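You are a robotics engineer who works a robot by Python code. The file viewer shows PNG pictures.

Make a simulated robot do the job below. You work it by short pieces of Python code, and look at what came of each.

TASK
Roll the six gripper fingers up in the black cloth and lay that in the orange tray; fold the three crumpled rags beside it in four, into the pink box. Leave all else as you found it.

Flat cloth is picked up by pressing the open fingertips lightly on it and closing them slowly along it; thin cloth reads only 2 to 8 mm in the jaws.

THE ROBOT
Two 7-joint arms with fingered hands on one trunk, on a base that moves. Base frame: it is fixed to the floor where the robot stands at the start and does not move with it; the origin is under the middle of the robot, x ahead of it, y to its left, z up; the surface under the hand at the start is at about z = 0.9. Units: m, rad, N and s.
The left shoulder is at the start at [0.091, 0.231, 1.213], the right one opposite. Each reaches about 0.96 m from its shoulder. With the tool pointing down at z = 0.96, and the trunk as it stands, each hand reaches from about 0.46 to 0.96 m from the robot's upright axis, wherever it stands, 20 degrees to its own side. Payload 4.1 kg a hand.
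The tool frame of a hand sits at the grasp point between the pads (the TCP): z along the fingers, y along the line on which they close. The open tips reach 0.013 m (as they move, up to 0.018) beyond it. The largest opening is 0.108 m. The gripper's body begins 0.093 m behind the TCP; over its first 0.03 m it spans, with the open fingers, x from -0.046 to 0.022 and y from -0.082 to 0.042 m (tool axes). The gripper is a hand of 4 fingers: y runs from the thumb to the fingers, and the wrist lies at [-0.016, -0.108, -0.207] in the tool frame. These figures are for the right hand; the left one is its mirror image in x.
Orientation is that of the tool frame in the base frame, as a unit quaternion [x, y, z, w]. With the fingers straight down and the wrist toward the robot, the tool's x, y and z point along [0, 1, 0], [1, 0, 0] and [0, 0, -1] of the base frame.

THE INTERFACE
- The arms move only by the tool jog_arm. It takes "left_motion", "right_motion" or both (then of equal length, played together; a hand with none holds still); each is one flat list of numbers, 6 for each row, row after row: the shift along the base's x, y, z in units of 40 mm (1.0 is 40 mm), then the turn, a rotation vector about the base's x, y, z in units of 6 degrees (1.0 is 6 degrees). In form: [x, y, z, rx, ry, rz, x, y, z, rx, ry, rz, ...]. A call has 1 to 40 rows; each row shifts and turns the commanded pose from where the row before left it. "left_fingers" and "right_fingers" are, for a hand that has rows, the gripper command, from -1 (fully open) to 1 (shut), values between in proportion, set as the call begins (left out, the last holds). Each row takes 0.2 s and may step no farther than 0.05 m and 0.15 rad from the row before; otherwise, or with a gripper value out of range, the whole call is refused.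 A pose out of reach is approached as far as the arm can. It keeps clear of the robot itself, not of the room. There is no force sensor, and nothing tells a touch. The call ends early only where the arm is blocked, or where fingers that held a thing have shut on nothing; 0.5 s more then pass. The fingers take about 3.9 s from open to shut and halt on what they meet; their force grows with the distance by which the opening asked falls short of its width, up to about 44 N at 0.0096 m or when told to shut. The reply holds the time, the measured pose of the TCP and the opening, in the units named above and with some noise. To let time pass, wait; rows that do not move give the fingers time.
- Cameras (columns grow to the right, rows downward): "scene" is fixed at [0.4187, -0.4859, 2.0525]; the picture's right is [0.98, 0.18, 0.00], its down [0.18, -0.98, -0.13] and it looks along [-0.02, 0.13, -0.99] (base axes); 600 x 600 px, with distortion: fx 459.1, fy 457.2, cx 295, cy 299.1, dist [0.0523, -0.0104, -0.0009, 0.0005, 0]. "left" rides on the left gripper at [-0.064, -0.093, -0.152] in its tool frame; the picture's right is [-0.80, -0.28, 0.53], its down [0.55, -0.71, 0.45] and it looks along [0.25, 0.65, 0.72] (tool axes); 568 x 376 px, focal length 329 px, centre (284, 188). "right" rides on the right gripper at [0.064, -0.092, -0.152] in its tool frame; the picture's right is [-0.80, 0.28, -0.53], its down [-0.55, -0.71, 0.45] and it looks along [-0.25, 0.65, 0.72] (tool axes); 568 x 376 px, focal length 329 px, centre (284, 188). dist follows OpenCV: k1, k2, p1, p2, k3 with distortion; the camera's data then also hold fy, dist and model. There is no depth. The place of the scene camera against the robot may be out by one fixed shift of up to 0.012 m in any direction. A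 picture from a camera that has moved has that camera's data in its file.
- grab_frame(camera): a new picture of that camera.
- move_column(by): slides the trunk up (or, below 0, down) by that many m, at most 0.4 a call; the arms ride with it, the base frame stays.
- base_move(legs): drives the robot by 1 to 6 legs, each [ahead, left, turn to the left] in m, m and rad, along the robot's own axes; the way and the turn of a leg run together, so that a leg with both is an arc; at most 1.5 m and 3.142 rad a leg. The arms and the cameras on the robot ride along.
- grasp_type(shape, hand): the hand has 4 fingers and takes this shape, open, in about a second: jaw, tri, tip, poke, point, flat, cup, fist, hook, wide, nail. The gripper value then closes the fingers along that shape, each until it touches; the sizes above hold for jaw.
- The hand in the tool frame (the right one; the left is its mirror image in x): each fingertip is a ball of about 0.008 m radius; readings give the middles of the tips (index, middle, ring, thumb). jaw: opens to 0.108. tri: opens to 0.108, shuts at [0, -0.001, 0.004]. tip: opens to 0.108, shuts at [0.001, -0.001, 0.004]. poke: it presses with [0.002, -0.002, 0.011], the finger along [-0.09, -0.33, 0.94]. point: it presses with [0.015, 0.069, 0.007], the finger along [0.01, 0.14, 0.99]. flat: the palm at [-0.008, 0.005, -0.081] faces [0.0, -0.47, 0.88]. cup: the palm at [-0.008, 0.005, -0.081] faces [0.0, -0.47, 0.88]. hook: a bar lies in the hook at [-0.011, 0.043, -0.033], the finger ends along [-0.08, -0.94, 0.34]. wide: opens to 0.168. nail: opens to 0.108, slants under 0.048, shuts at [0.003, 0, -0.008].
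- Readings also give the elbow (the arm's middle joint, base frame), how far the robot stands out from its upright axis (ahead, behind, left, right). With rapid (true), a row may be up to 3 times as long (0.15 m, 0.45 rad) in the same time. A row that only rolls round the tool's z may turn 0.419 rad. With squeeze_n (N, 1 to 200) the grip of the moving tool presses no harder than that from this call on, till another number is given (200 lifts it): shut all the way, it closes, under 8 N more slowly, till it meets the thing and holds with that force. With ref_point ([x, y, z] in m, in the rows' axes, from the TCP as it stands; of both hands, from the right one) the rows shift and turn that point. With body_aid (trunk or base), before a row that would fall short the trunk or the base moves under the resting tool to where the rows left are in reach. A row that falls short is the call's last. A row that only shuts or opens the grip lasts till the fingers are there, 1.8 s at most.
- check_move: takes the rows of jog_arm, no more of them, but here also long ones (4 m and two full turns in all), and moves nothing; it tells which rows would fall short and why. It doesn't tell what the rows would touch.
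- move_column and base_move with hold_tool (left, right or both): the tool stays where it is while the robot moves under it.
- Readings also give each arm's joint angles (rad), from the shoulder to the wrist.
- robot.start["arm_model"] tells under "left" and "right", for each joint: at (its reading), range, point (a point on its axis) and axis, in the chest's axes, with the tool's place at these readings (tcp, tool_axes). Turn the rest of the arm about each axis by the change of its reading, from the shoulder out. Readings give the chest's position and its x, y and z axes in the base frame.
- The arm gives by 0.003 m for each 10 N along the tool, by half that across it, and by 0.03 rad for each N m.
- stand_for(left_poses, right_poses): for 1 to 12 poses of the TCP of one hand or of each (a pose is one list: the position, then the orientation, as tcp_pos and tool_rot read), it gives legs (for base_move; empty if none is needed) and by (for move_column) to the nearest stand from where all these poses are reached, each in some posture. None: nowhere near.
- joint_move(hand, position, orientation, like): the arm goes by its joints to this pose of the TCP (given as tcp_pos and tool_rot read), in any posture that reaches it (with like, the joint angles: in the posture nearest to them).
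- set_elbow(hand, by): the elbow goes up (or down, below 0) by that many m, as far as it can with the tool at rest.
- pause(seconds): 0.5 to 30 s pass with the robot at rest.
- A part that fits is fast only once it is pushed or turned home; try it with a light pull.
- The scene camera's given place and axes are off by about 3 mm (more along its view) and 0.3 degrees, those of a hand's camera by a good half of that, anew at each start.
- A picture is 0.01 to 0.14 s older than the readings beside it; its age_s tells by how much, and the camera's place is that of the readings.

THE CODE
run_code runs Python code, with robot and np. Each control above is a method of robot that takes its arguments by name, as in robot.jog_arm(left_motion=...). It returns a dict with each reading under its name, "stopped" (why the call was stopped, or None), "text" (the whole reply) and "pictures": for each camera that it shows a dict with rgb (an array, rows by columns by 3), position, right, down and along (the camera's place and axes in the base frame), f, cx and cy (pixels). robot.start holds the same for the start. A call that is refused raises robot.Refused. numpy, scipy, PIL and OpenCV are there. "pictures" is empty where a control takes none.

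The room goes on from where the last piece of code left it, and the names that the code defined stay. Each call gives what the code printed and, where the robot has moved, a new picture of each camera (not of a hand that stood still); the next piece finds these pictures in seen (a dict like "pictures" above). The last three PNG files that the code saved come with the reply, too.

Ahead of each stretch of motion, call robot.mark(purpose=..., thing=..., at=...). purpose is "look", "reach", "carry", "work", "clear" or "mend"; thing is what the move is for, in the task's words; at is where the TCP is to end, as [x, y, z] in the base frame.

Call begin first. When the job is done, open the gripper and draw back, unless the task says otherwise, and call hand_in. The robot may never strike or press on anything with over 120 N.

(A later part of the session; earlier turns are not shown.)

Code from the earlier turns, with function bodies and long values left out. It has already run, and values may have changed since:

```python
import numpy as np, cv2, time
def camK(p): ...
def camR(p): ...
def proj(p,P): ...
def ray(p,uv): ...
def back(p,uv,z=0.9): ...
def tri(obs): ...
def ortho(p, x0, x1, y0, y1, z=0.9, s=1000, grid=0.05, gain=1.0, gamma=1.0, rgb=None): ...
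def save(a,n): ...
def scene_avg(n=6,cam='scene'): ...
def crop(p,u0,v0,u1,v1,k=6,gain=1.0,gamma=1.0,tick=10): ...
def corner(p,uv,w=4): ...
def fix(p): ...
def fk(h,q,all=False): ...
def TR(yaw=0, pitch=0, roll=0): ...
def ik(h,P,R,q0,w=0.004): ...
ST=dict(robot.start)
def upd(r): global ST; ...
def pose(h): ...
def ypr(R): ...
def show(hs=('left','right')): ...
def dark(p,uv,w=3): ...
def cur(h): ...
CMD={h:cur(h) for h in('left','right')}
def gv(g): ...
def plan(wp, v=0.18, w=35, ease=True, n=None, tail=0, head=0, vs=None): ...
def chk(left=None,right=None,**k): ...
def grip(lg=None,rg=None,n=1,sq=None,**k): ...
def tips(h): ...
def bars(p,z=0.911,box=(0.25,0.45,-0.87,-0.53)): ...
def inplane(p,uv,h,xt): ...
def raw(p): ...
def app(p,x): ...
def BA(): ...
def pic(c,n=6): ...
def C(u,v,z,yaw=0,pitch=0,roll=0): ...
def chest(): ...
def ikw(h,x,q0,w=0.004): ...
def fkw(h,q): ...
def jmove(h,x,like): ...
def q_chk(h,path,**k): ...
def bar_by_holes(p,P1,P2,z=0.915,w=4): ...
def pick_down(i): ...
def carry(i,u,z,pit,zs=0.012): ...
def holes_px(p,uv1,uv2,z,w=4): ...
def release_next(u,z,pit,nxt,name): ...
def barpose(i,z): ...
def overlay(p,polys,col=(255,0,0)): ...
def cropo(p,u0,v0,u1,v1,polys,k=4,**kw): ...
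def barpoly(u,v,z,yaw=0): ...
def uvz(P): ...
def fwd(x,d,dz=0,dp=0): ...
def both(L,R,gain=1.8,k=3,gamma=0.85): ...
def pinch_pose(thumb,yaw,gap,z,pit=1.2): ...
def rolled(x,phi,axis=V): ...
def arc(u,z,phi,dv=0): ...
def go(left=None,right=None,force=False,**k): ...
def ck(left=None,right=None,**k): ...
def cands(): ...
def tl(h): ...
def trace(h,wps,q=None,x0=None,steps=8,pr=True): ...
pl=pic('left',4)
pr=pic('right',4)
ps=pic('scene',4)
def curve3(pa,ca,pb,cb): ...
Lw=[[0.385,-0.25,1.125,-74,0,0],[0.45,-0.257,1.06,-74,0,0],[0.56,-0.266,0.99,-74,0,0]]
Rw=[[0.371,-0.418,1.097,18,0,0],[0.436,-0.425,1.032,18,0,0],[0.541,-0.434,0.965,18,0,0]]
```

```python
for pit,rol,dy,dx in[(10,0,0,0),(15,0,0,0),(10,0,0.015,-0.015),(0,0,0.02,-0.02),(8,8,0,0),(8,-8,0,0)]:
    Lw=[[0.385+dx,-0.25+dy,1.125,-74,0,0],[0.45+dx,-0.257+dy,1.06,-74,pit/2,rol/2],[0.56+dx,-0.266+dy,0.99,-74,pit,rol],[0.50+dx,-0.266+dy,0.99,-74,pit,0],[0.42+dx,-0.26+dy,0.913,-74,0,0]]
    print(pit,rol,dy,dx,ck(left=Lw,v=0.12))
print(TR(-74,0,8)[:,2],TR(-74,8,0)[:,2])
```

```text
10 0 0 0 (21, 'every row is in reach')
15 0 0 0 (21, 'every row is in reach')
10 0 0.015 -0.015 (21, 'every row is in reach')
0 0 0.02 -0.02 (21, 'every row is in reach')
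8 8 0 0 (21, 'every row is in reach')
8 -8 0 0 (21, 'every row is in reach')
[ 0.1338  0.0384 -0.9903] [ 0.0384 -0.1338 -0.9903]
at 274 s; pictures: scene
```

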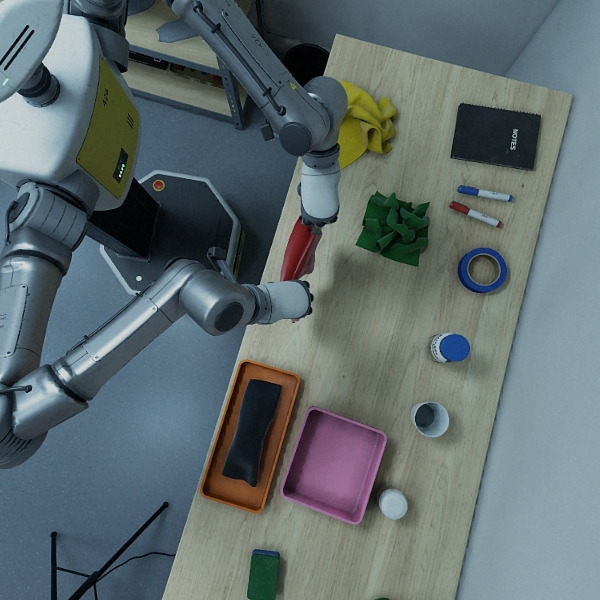

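```python
Lw=[[0.38,-0.245,1.125,-74,0,0],[0.445,-0.252,1.06,-74,2,3],[0.553,-0.261,0.99,-74,4,6]]
Rw=[[0.366,-0.413,1.097,18,0,0],[0.431,-0.420,1.032,18,0,0],[0.535,-0.429,0.965,18,0,0]]
print(ck(left=Lw,right=Rw,v=0.1))
robot.mark(purpose='work',thing='lay the lower half of the red rag on the table',at=Lw[-1][:3])
r=go(left=Lw,right=Rw,v=0.1,tail=1)
show()
pl=pic('left',2); pr=pic('right',2); ps=pic('scene',2)
save(ortho(ps,0.3,0.7,-0.55,-0.15,z=0.902,s=2000,grid=0.05),'a.png')
save(ortho(pr,0.3,0.7,-0.55,-0.15,z=0.902,s=2000,grid=0.05),'b.png')
save(ortho(pl,0.3,0.7,-0.55,-0.15,z=0.902,s=2000,grid=0.05),'c.png')
```

```text
(17, 'every row is in reach')
  left [0.5525, -0.2627, 0.9905, -74.3078, 3.8159, 5.84] err [-0.5 -1.7  0.5 -0.3 -0.2 -0.2] gap 0.0 t 277.9
  right [0.5357, -0.4281, 0.9672, 18.1387, 0.1855, 0.1344] err [0.7 0.9 2.2 0.1 0.2 0.1] gap 0.0 t 277.9
left [0.5525, -0.2627, 0.9905] [-74.3   3.8   5.8] gap 0.0 q [2.115, 0.098, -2.377, 0.963, -2.8, -0.531, -1.147] elb [0.245, -0.013, 1.356]
right [0.5357, -0.4281, 0.9672] [18.1  0.2  0.1] gap 0.0 q [1.787, 1.283, -2.161, 1.864, 1.143, -0.405, 0.97] elb [0.159, -0.611, 1.335]
t 277.9 stopped None base [-0.1734, -0.1074, 0.017] chest [-0.1656, -0.1055, 1.1882]
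at 278 s; pictures: scene, right, left, a.png, b.png, c.png
```

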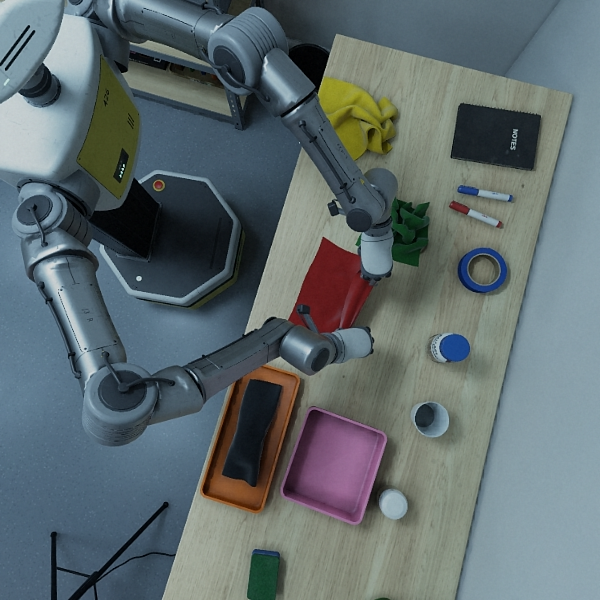

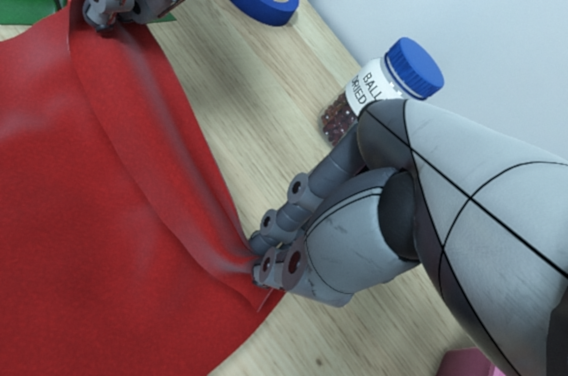

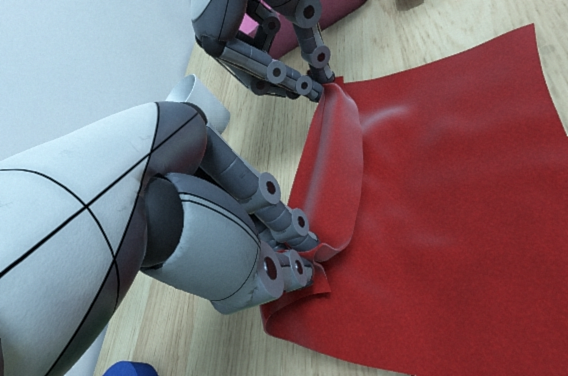

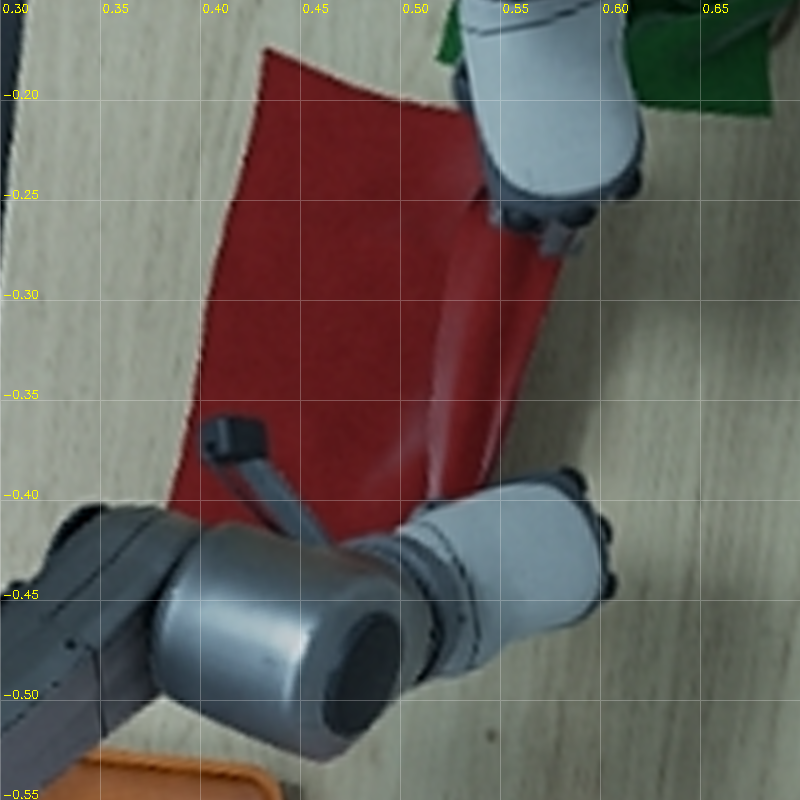

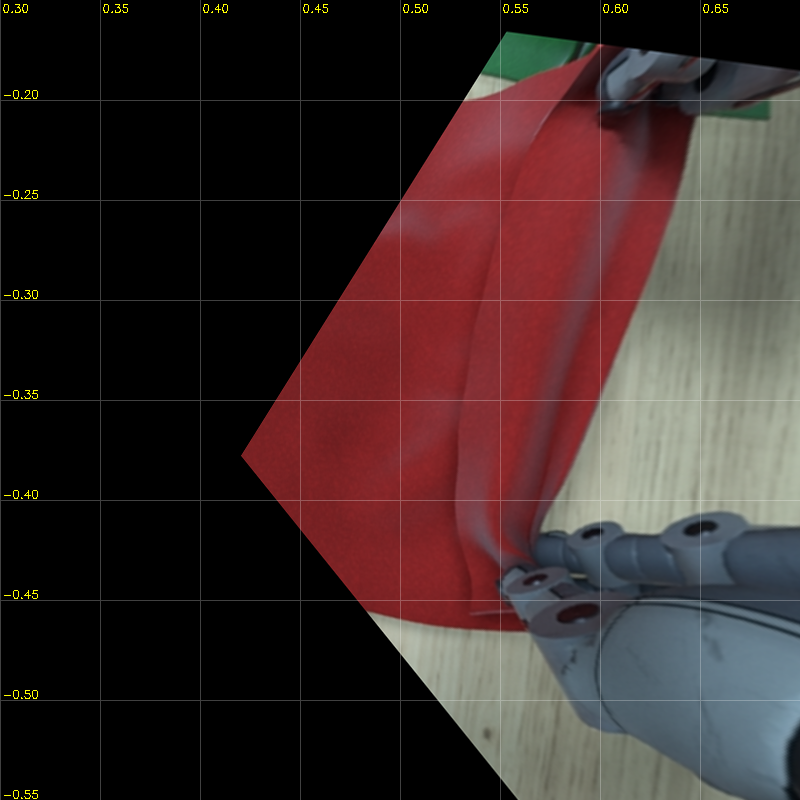

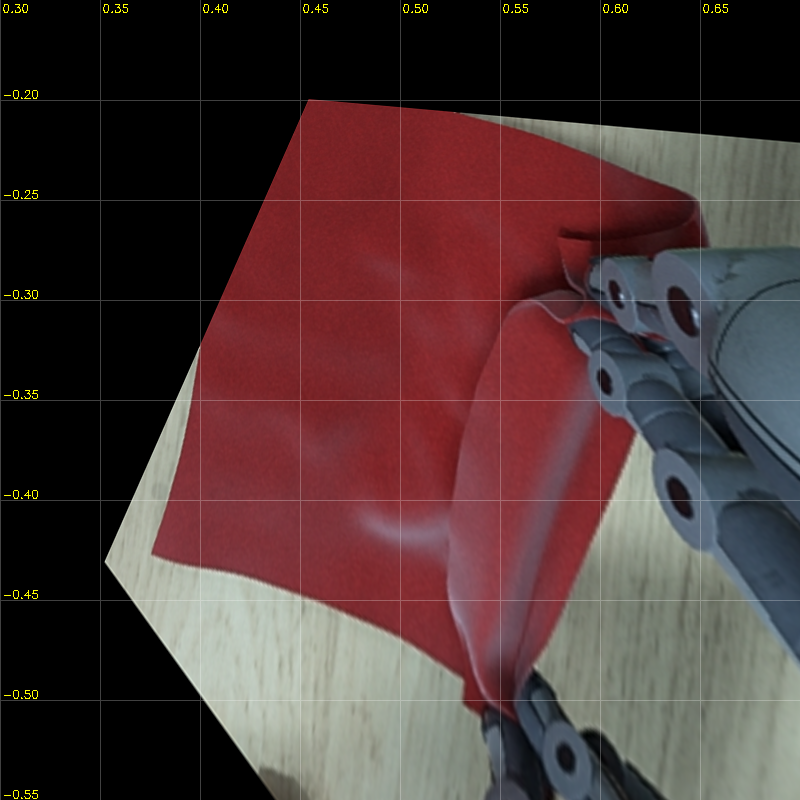

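```python
Lw=[[0.50,-0.244,0.967,-79,2,3],[0.447,-0.230,0.936,-82,0,0]]
Rw=[[0.483,-0.414,0.956,13,0,0],[0.432,-0.402,0.936,10,0,0]]
print(ck(left=Lw,right=Rw,v=0.08))
robot.mark(purpose='work',thing='first fold of the red rag',at=[0.45,-0.231,0.916])
r=go(left=Lw,right=Rw,v=0.08,tail=1)
def views(x0,x1,y0,y1,z=0.902,s=2000,gain=1.2,n=2):
    global pl,pr,ps
    pl=pic('left',n); pr=pic('right',n); ps=pic('scene',n)
    for p,f in((ps,'a.png'),(pr,'b.png'),(pl,'c.png')): save(ortho(p,x0,x1,y0,y1,z=z,s=s,grid=0.05,gain=gain),f)
views(0.32,0.62,-0.5,-0.13)
```

```text
(9, 'every row is in reach')
  left [0.4477, -0.232, 0.9372, -81.854, 0.2531, 0.3268] err [ 0.7 -2.   1.2  0.1  0.3  0.3] gap 0.0 t 280.4
  right [0.4329, -0.4006, 0.9372, 10.3, 0.205, 0.4695] err [0.9 1.4 1.2 0.3 0.2 0.5] gap 0.0 t 280.4
at 280 s; pictures: scene, right, left, a.png, b.png, c.png
```

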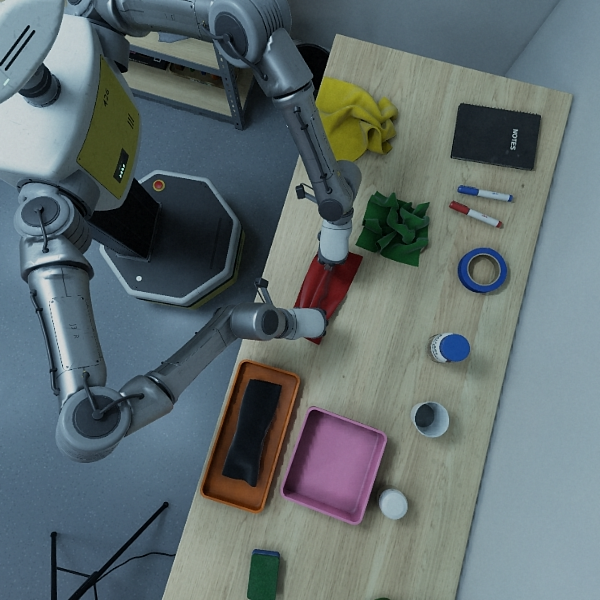

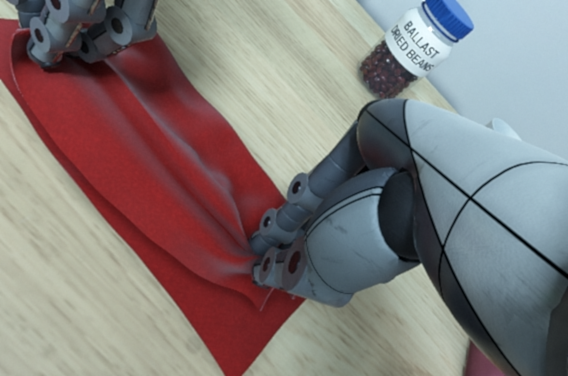

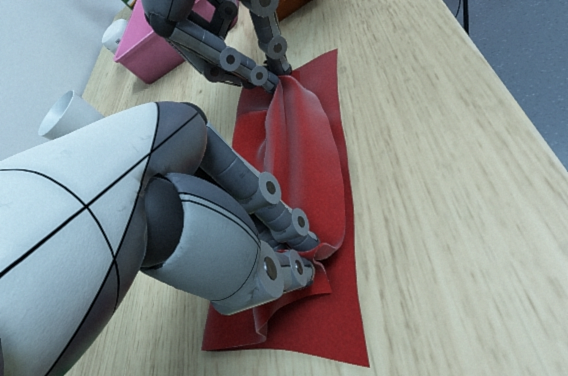

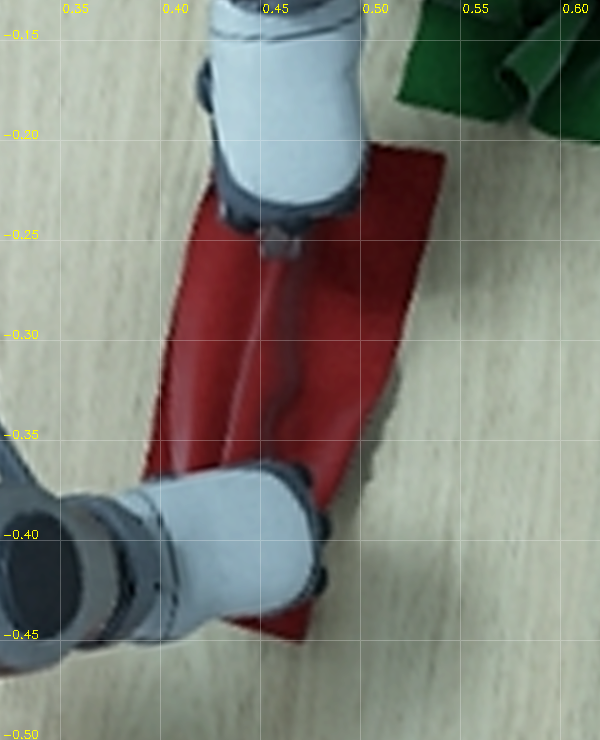

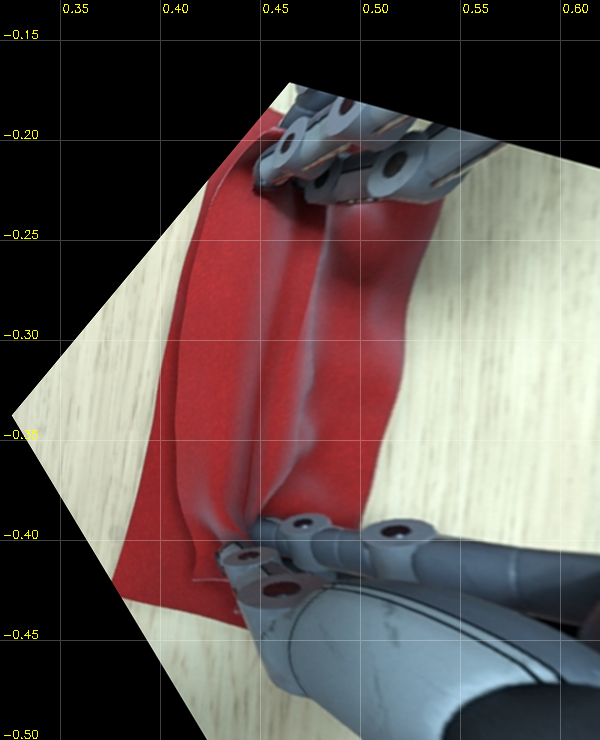

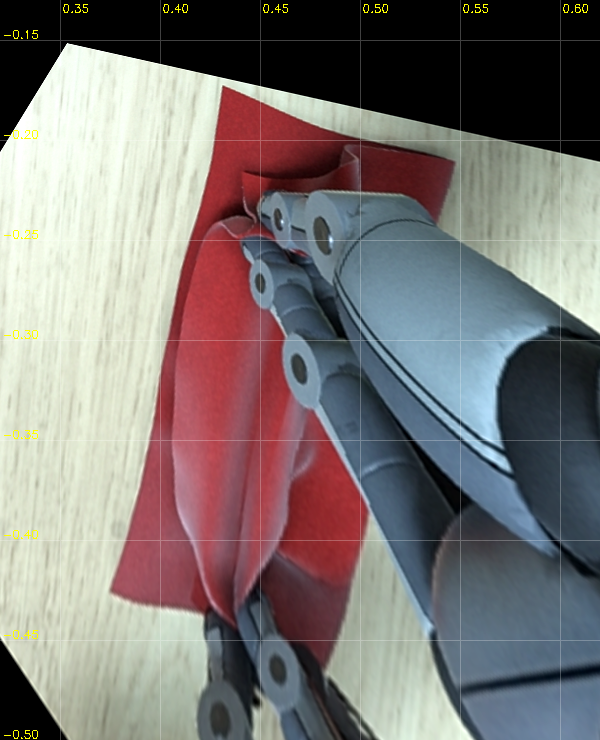

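```python
Ld=np.array([0.445,-0.229,0.9158,-82,0,0]); Rd=np.array([0.428,-0.402,0.9158,10,0.6,0])
r=go(left=[Ld],right=[Rd],v=0.03,tail=1)
robot.mark(purpose='clear',thing='let go of the red rag, smoothing its corners',at=[0.442,-0.21,0.95])
r=go(left=[fwd(Ld,-0.018)],right=[fwd(Rd,-0.020)],lg=0.038,rg=0.042,n=7,ease=False,tail=0)
print(tips('left'),tips('right'))
views(0.32,0.62,-0.5,-0.13)
```

```text
left [0.4452, -0.2312, 0.9177, -81.854, 0.2531, 0.3268] err [ 0.2 -2.2  1.9  0.1  0.3  0.3] gap 0.0 t 282.1
  right [0.428, -0.4003, 0.9181, 9.9775, 0.6598, 0.1051] err [ 0.   1.7  2.3 -0.   0.1  0.1] gap 0.0 t 282.1
  left [0.4423, -0.2101, 0.9158, -81.8537, 0.1388, 0.3349] err [-0.2  1.1  0.   0.1  0.1  0.3] gap 0.0378 t 284.7
  right [0.409, -0.4041, 0.9161, 9.9769, 0.7475, 0.1787] err [ 0.7  1.4  0.3 -0.   0.1  0.2] gap 0.0424 t 284.7
[[ 0.4364 -0.237   0.912 ]
 [ 0.4551 -0.2353  0.9122]
 [ 0.4679 -0.1984  0.9759]
 [ 0.4409 -0.1834  0.912 ]] [[ 0.4371 -0.3901  0.9125]
 [ 0.4393 -0.4088  0.9125]
 [ 0.4065 -0.4319  0.9761]
 [ 0.3802 -0.4114  0.9133]]
at 285 s; pictures: scene, right, left, a.png, b.png, c.png
```

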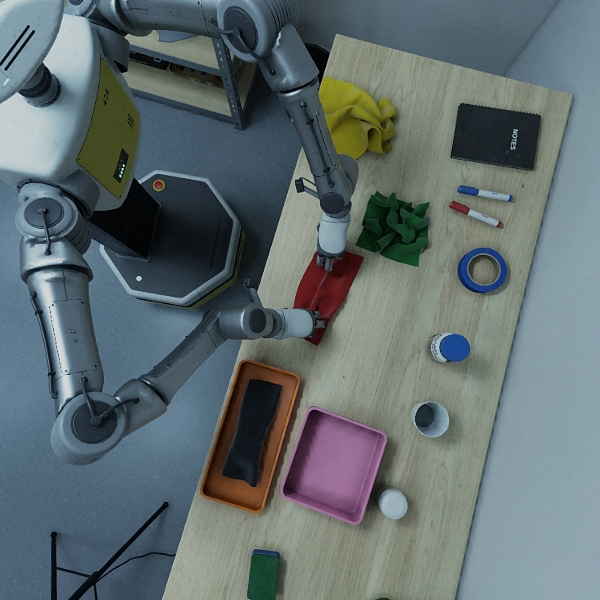

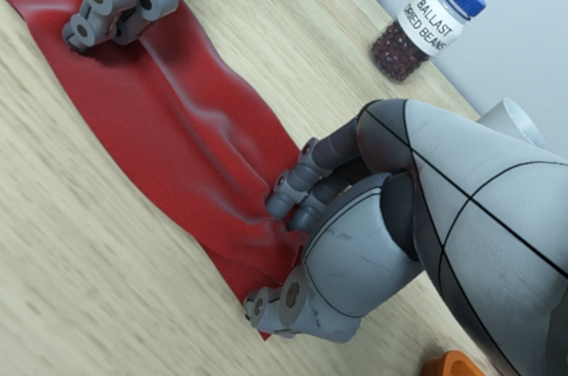

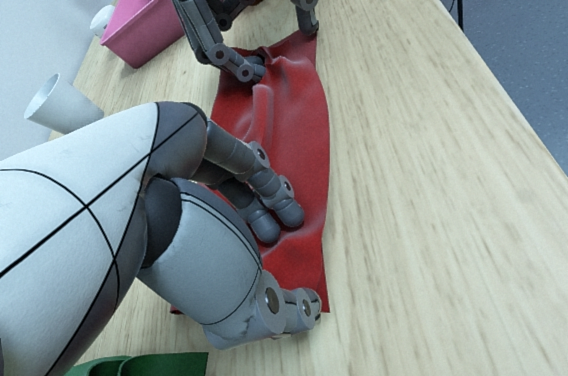

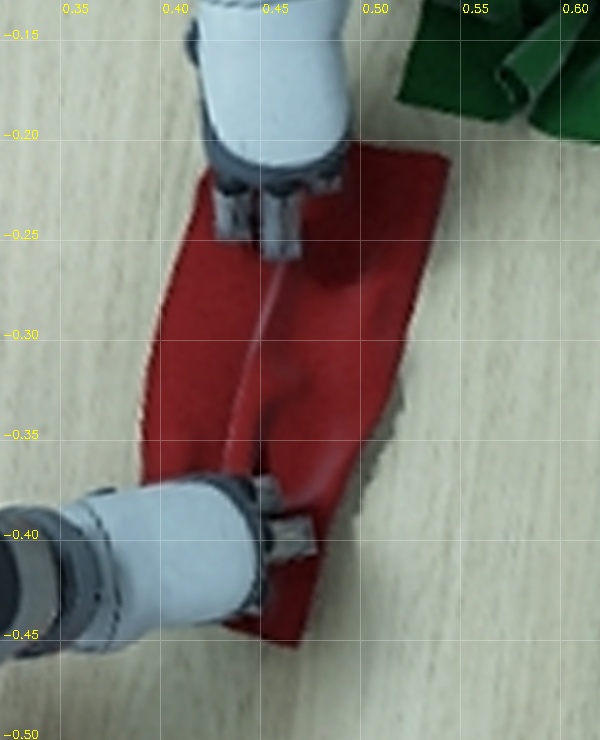

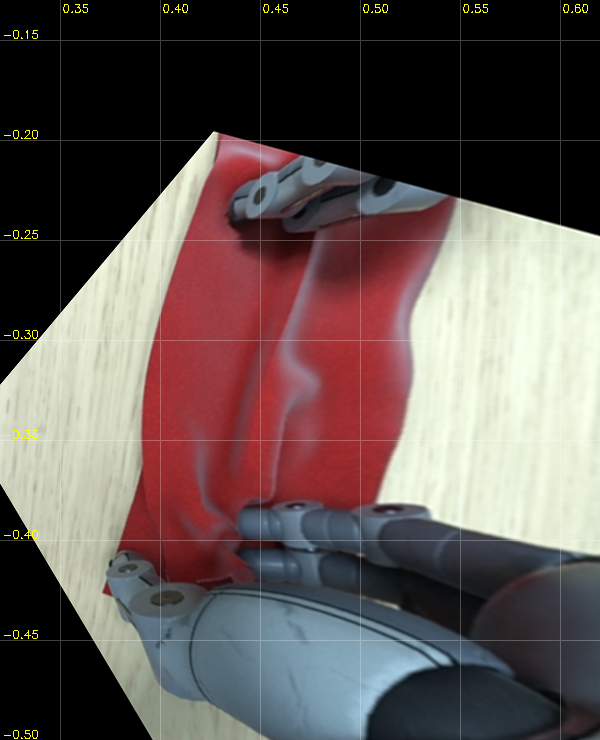

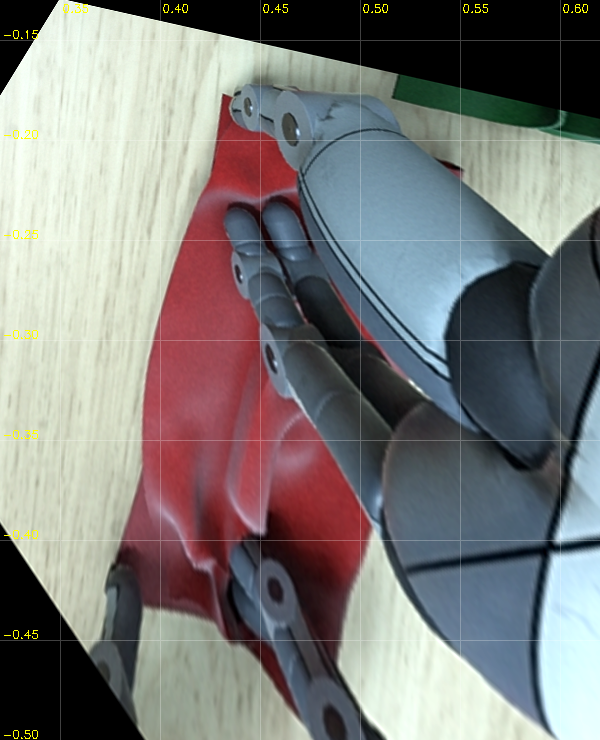

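```python
r=go(left=[CMD['left']+[0,0,0.06,0,0,0]],right=[CMD['right']+[0,0,0.06,0,0,0]],v=0.08,tail=0)
views(0.32,0.62,-0.5,-0.13,s=2400)
```

```text
left [0.4422, -0.2105, 0.9755, -81.8614, -0.0081, -0.1142] err [-0.3  0.7 -0.3  0.1 -0.  -0.1] gap 0.0378 t 286.2
  right [0.4084, -0.4044, 0.9771, 9.9765, 0.6739, 0.2665] err [ 0.1  1.1  1.3 -0.   0.1  0.3] gap 0.0424 t 286.2
at 286 s; pictures: scene, right, left, a.png, b.png, c.png
```

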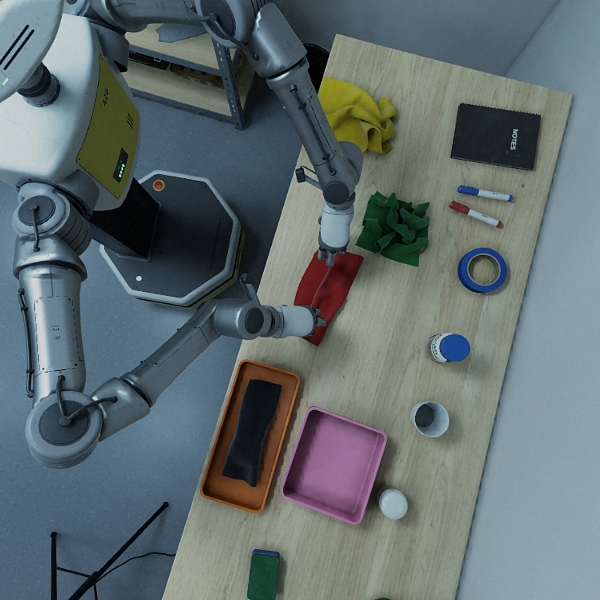

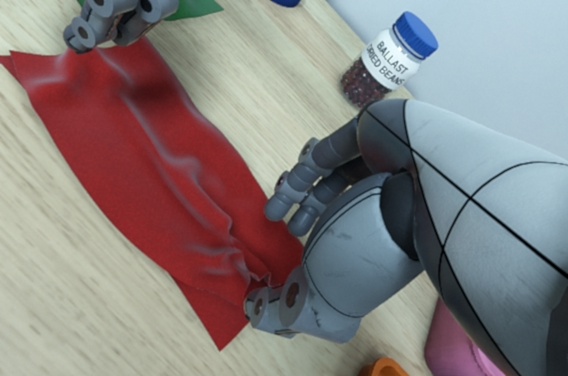

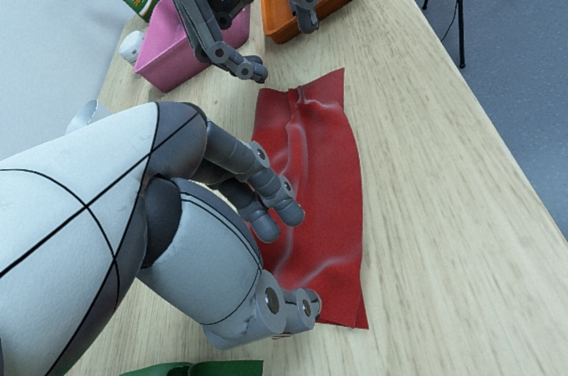

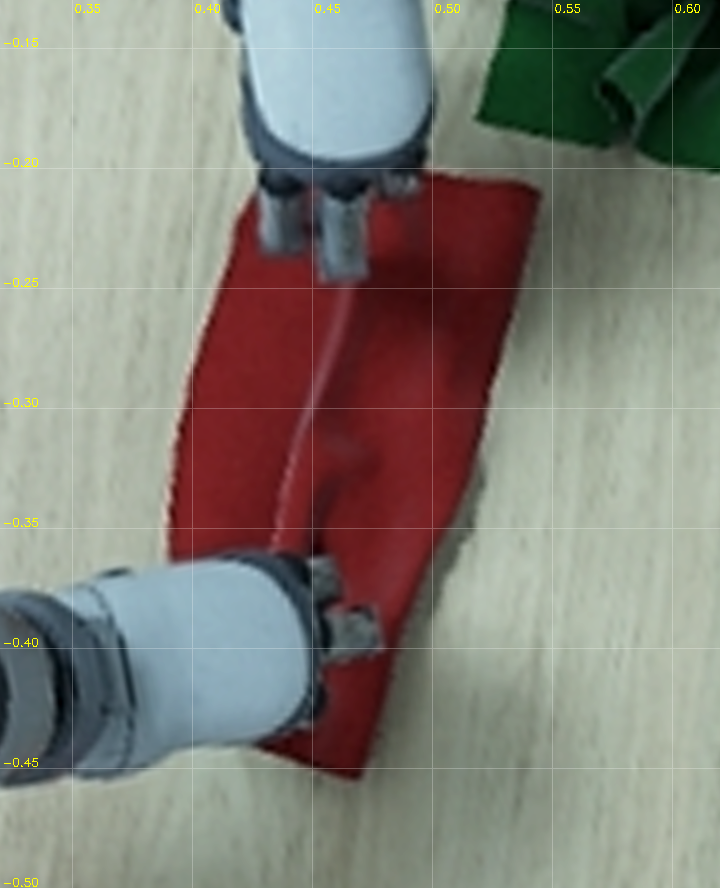

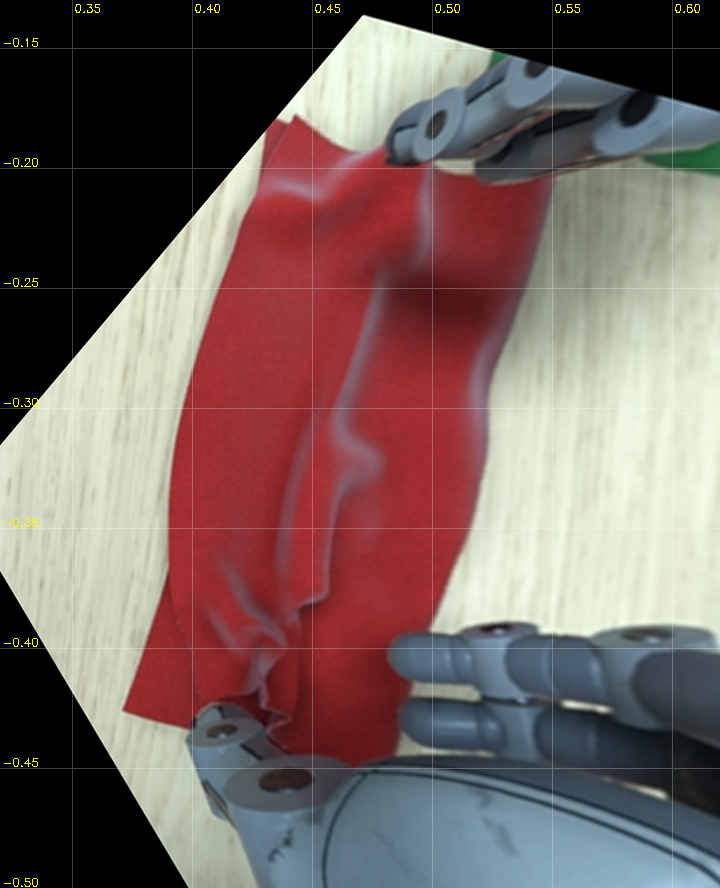

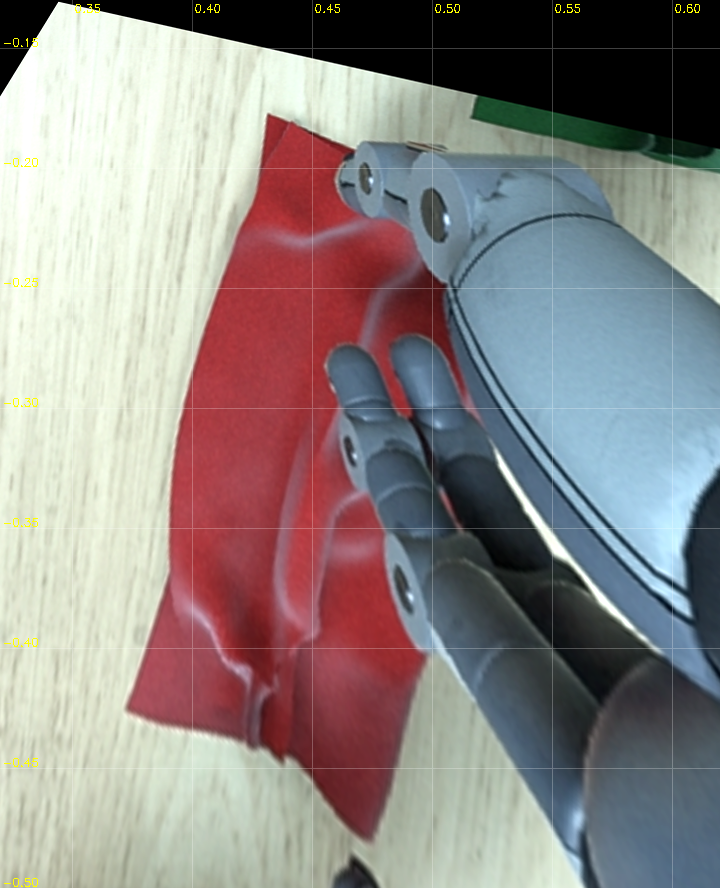

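```python
print(tri([(pl,(298.5,104)),(pr,(247,312))]))
F0=pinch_pose((0.4125,-0.416),4,0.028,0.9145,1.6)
robot.mark(purpose='mend',thing='smooth the upper right corner of the red rag',at=[float(v) for v in F0[:3]])
r=go(right=[F0+[0,0,0.022,0,0,0],F0],vs=[0.06,0.025],rg=0.028,tail=1)
print(tips('right'))
pl=pic('left',2); pr=pic('right',2)
save(np.vstack([crop(pl,220,20,380,140,k=5,gain=1.3),crop(pr,180,220,340,370,k=5,gain=1.3)]),'a.png')
```

```text
(array([ 0.428 , -0.4409,  0.8741]), [9.454185385214652, 14.073803776558387])
  right [0.4346, -0.4129, 0.9155, 3.8869, 1.6243, 0.107] err [ 0.2  1.6  1.  -0.1  0.   0.1] gap 0.0281 t 288.4
[[ 0.4565 -0.4023  0.9119]
 [ 0.4559 -0.4216  0.912 ]
 [ 0.427  -0.4411  0.9753]
 [ 0.413  -0.4156  0.9131]]
at 288 s; pictures: scene, right, a.png
```

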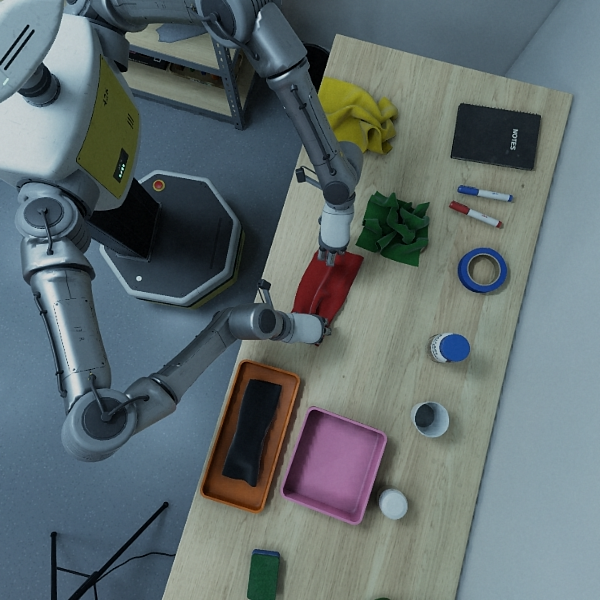

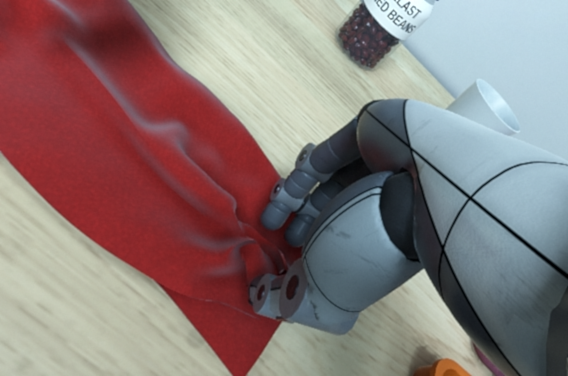

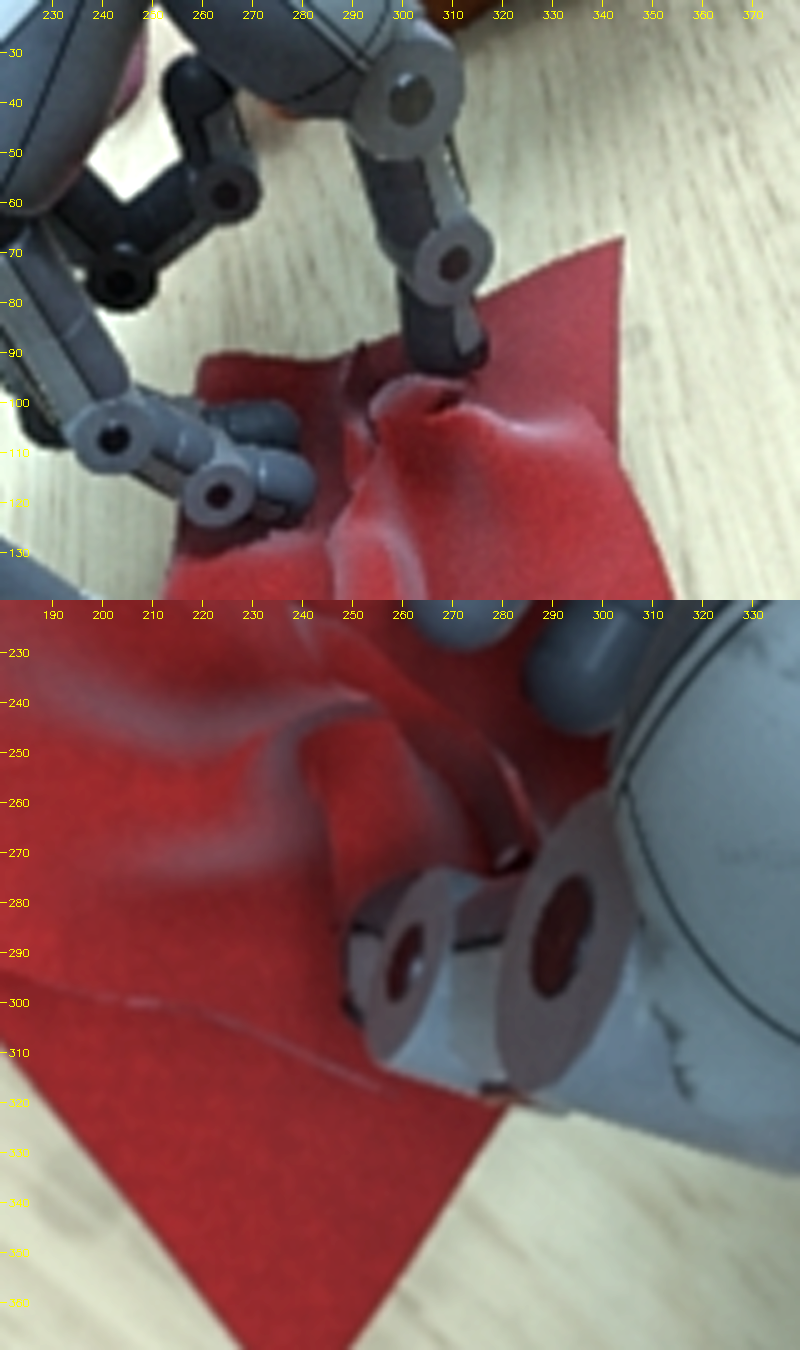

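```python
r=go(right=[fwd(F0,-0.016,dz=-0.0003,dp=0.4)],rg=0.060,n=6,ease=False,tail=0)
print(tips('right'))
pl=pic('left',2); pr=pic('right',2)
save(np.vstack([crop(pl,220,20,380,140,k=5,gain=1.3),crop(pr,180,220,340,370,k=5,gain=1.3)]),'a.png')
```

```text
right [0.4189, -0.4143, 0.9156, 3.8854, 2.0317, 0.1742] err [ 0.4  1.3  1.4 -0.1  0.   0.2] gap 0.0532 t 290.1
[[ 0.4532 -0.4029  0.9133]
 [ 0.4562 -0.4228  0.9131]
 [ 0.4109 -0.4426  0.9753]
 [ 0.3852 -0.4198  0.9108]]
at 290 s; pictures: scene, right, a.png
```

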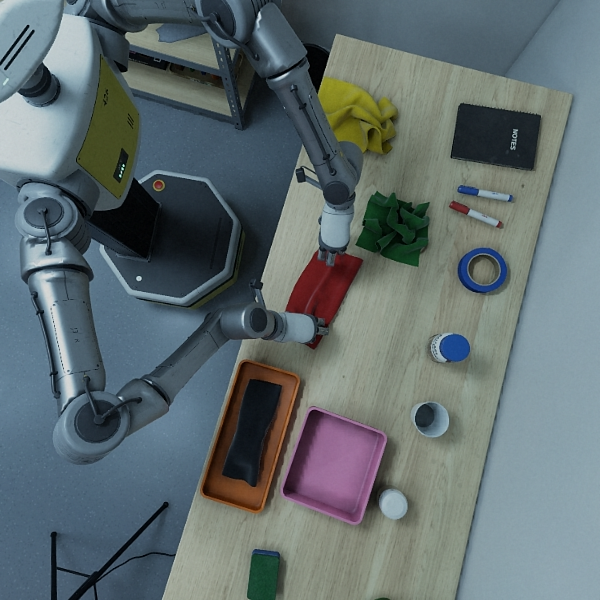

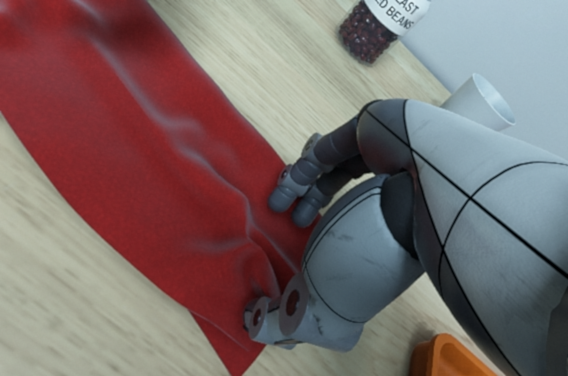

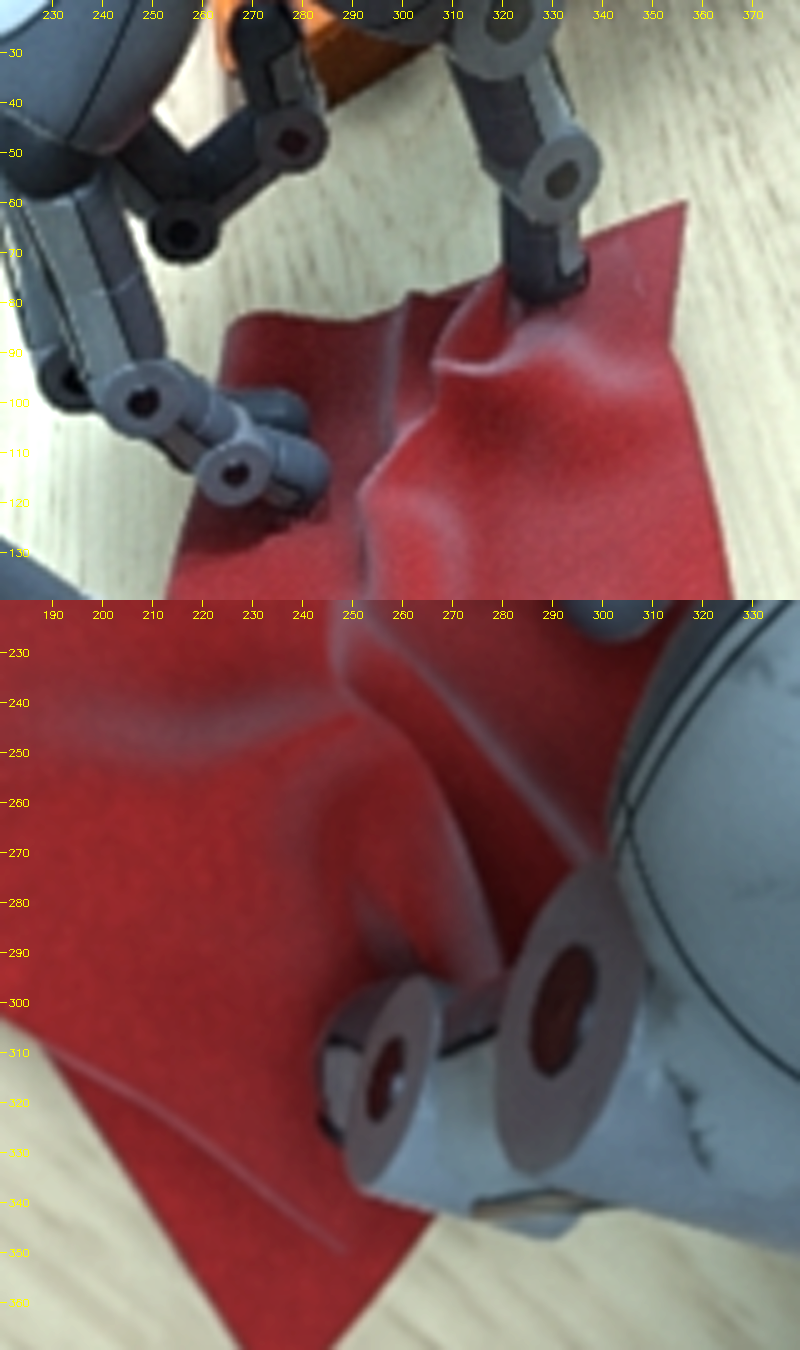

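```python
views(0.32,0.62,-0.5,-0.13,s=2400,n=4)
```

```text
at 290 s; pictures: a.png, b.png, c.png
```

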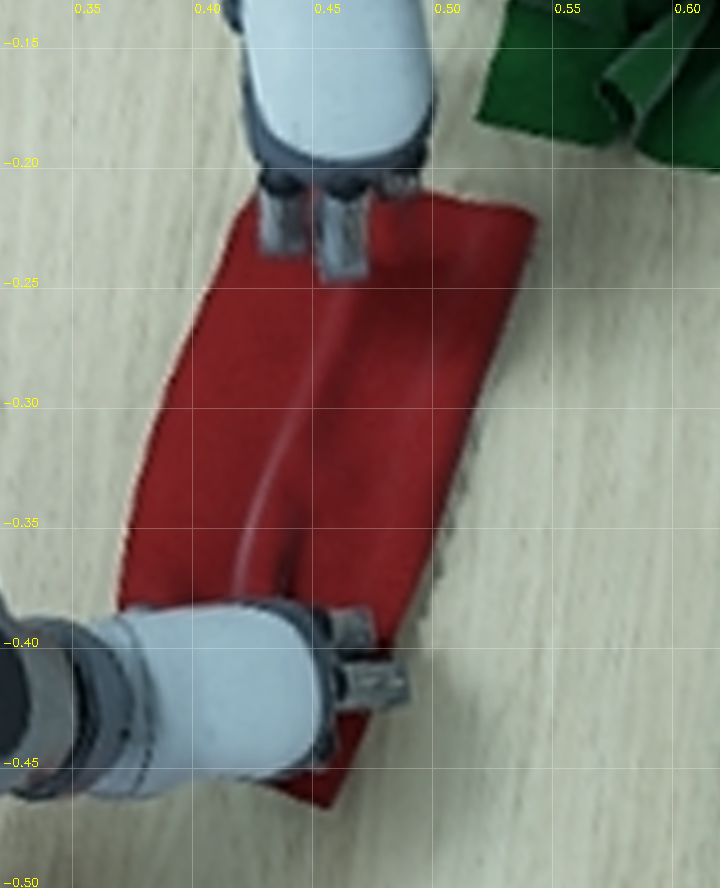

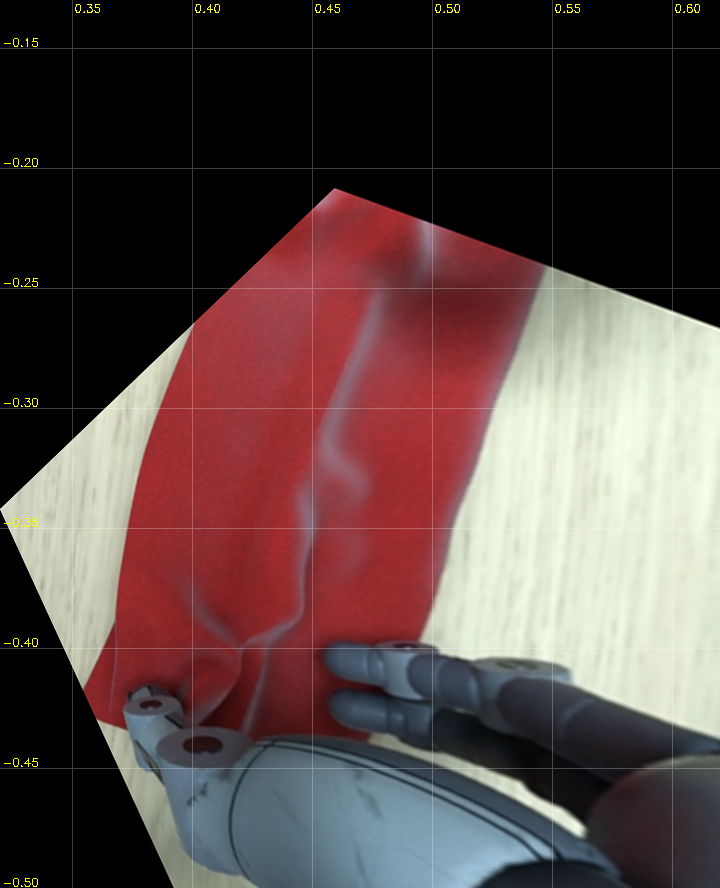

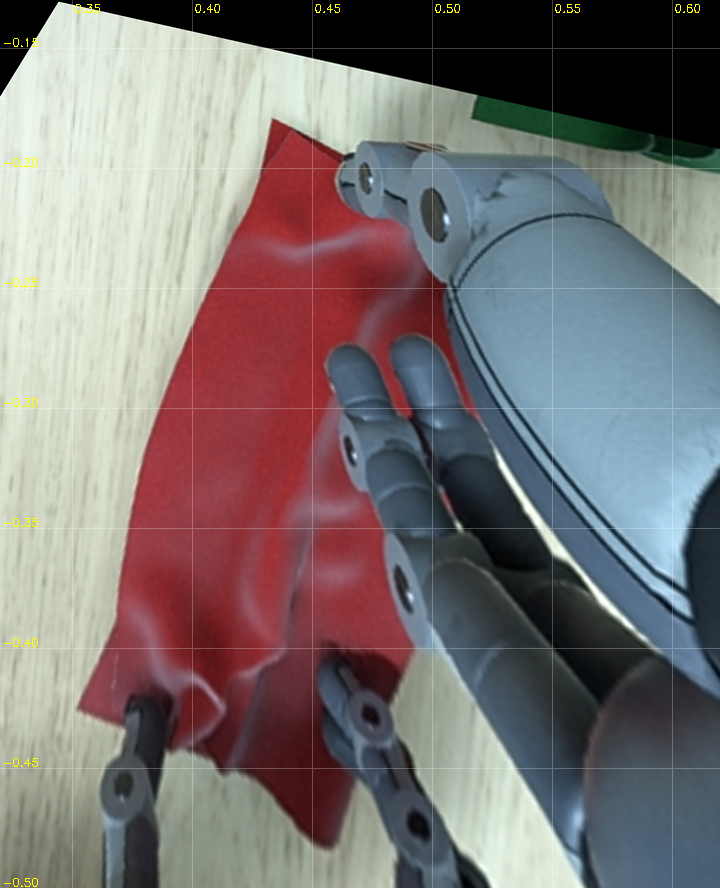

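```python
show()
P0=np.array([0.4445,-0.3215,0.9138,71.5,1.0,0])
Rw=[CMD['right']+[0,0,0.03,0,0,0],[0.432,-0.37,0.975,38,1,0],P0+[0,0,0.045,0,0,0]]
Lw=[CMD['left']+[0,0.03,0.015,0,0,0],[0.435,-0.09,1.01,-85,0,0],[0.43,-0.03,1.02,-88,0,0]]
trace('right',Rw); trace('left',Lw)
print(ck(left=Lw,right=Rw,v=0.1,w=30))
print(ST['stands out'])
```

```text
left [0.4423, -0.2105, 0.9752] [-81.9   0.1  -0.1] gap 0.0378 q [2.231, 0.244, -2.368, 1.382, -2.635, -0.503, -1.405] elb [0.23, 0.025, 1.416]
right [0.4189, -0.4143, 0.9156] [3.9 2.  0.2] gap 0.0532 q [1.506, 1.456, -2.023, 2.246, 0.452, -0.761, 1.667] elb [0.106, -0.664, 1.284]
t 290.1 stopped None base [-0.1734, -0.1074, 0.017] chest [-0.1661, -0.1055, 1.1887]
right [0.418, -0.416, 0.944, 4.0, 2.0, 0.0] q [0.78, 1.4, -1.0, 2.28, 0.72, -1.09, 1.21] e 0.0001 maxstep 1.01 elb [ 0.07 -0.69  1.17]
right [0.432, -0.37, 0.975, 38.0, 1.0, 0.0] q [0.84, 1.34, -0.84, 2.17, 1.23, -0.95, 0.42] e 0.0 maxstep 0.10 elb [ 0.1  -0.68  1.17]
right [0.444, -0.322, 0.959, 71.5, 1.0, 0.0] q [0.96, 1.17, -0.85, 1.94, 1.69, -1.04, -0.37] e 0.0 maxstep 0.10 elb [ 0.15 -0.64  1.15]
left [0.442, -0.181, 0.991, -82.0, 0.0, 0.0] q [2.26, 0.27, -2.44, 1.4, -2.55, -0.56, -1.49] e 0.0001 maxstep 0.09 elb [0.22 0.03 1.43]
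left [0.435, -0.09, 1.01, -85.0, 0.0, 0.0] q [2.28, 0.46, -2.48, 1.53, -2.61, -0.63, -1.62] e 0.0001 maxstep 0.02 elb [0.22 0.1  1.45]
left [0.43, -0.03, 1.02, -88.0, 0.0, 0.0] q [2.28, 0.58, -2.52, 1.57, -2.68, -0.7, -1.7] e 0.0 maxstep 0.01 elb [0.21 0.15 1.46]
(14, 'every row is in reach')
[0.66, 0.29, 0.31, 0.65]
at 290 s; pictures: scene, right
```

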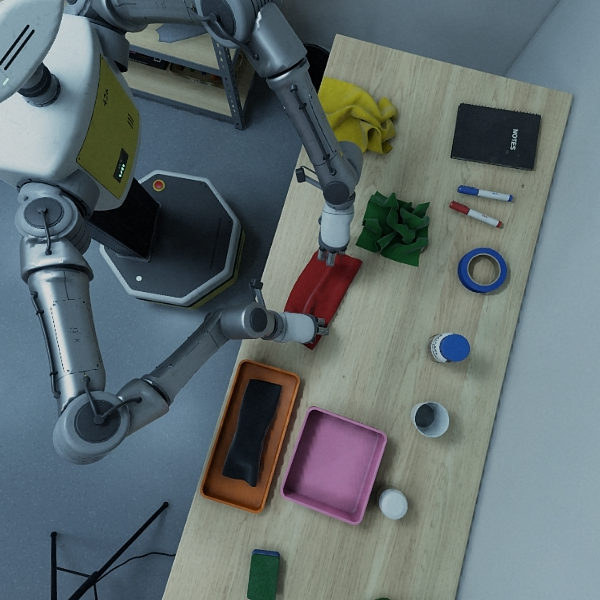

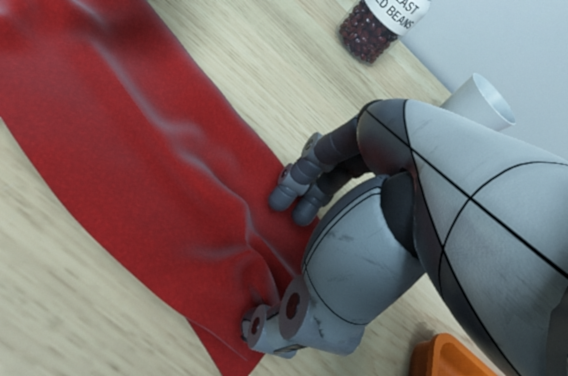

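```python
Lw=[CMD['left']+[0,0.03,0.01,0,0,0],[0.432,-0.11,1.0,-84,0,0],[0.425,-0.06,1.0,-85,0,0]]
robot.mark(purpose='reach',thing='middle of the half-folded red rag',at=[float(v) for v in P0[:3]])
r=go(left=Lw,right=Rw,v=0.1,w=30,rg=0.055)
views(0.32,0.62,-0.5,-0.13,s=2400,n=3)
```

```text
left [0.4243, -0.059, 1.0006, -84.9559, -0.2239, 0.1246] err [-0.7  1.   0.6  0.  -0.2  0.1] gap 0.0378 t 293.7
  right [0.4443, -0.3202, 0.9602, 71.695, 1.2448, 0.2006] err [-0.2  1.3  1.4  0.2  0.2  0.2] gap 0.054 t 293.7
at 294 s; pictures: scene, right, left, a.png, b.png, c.png
```

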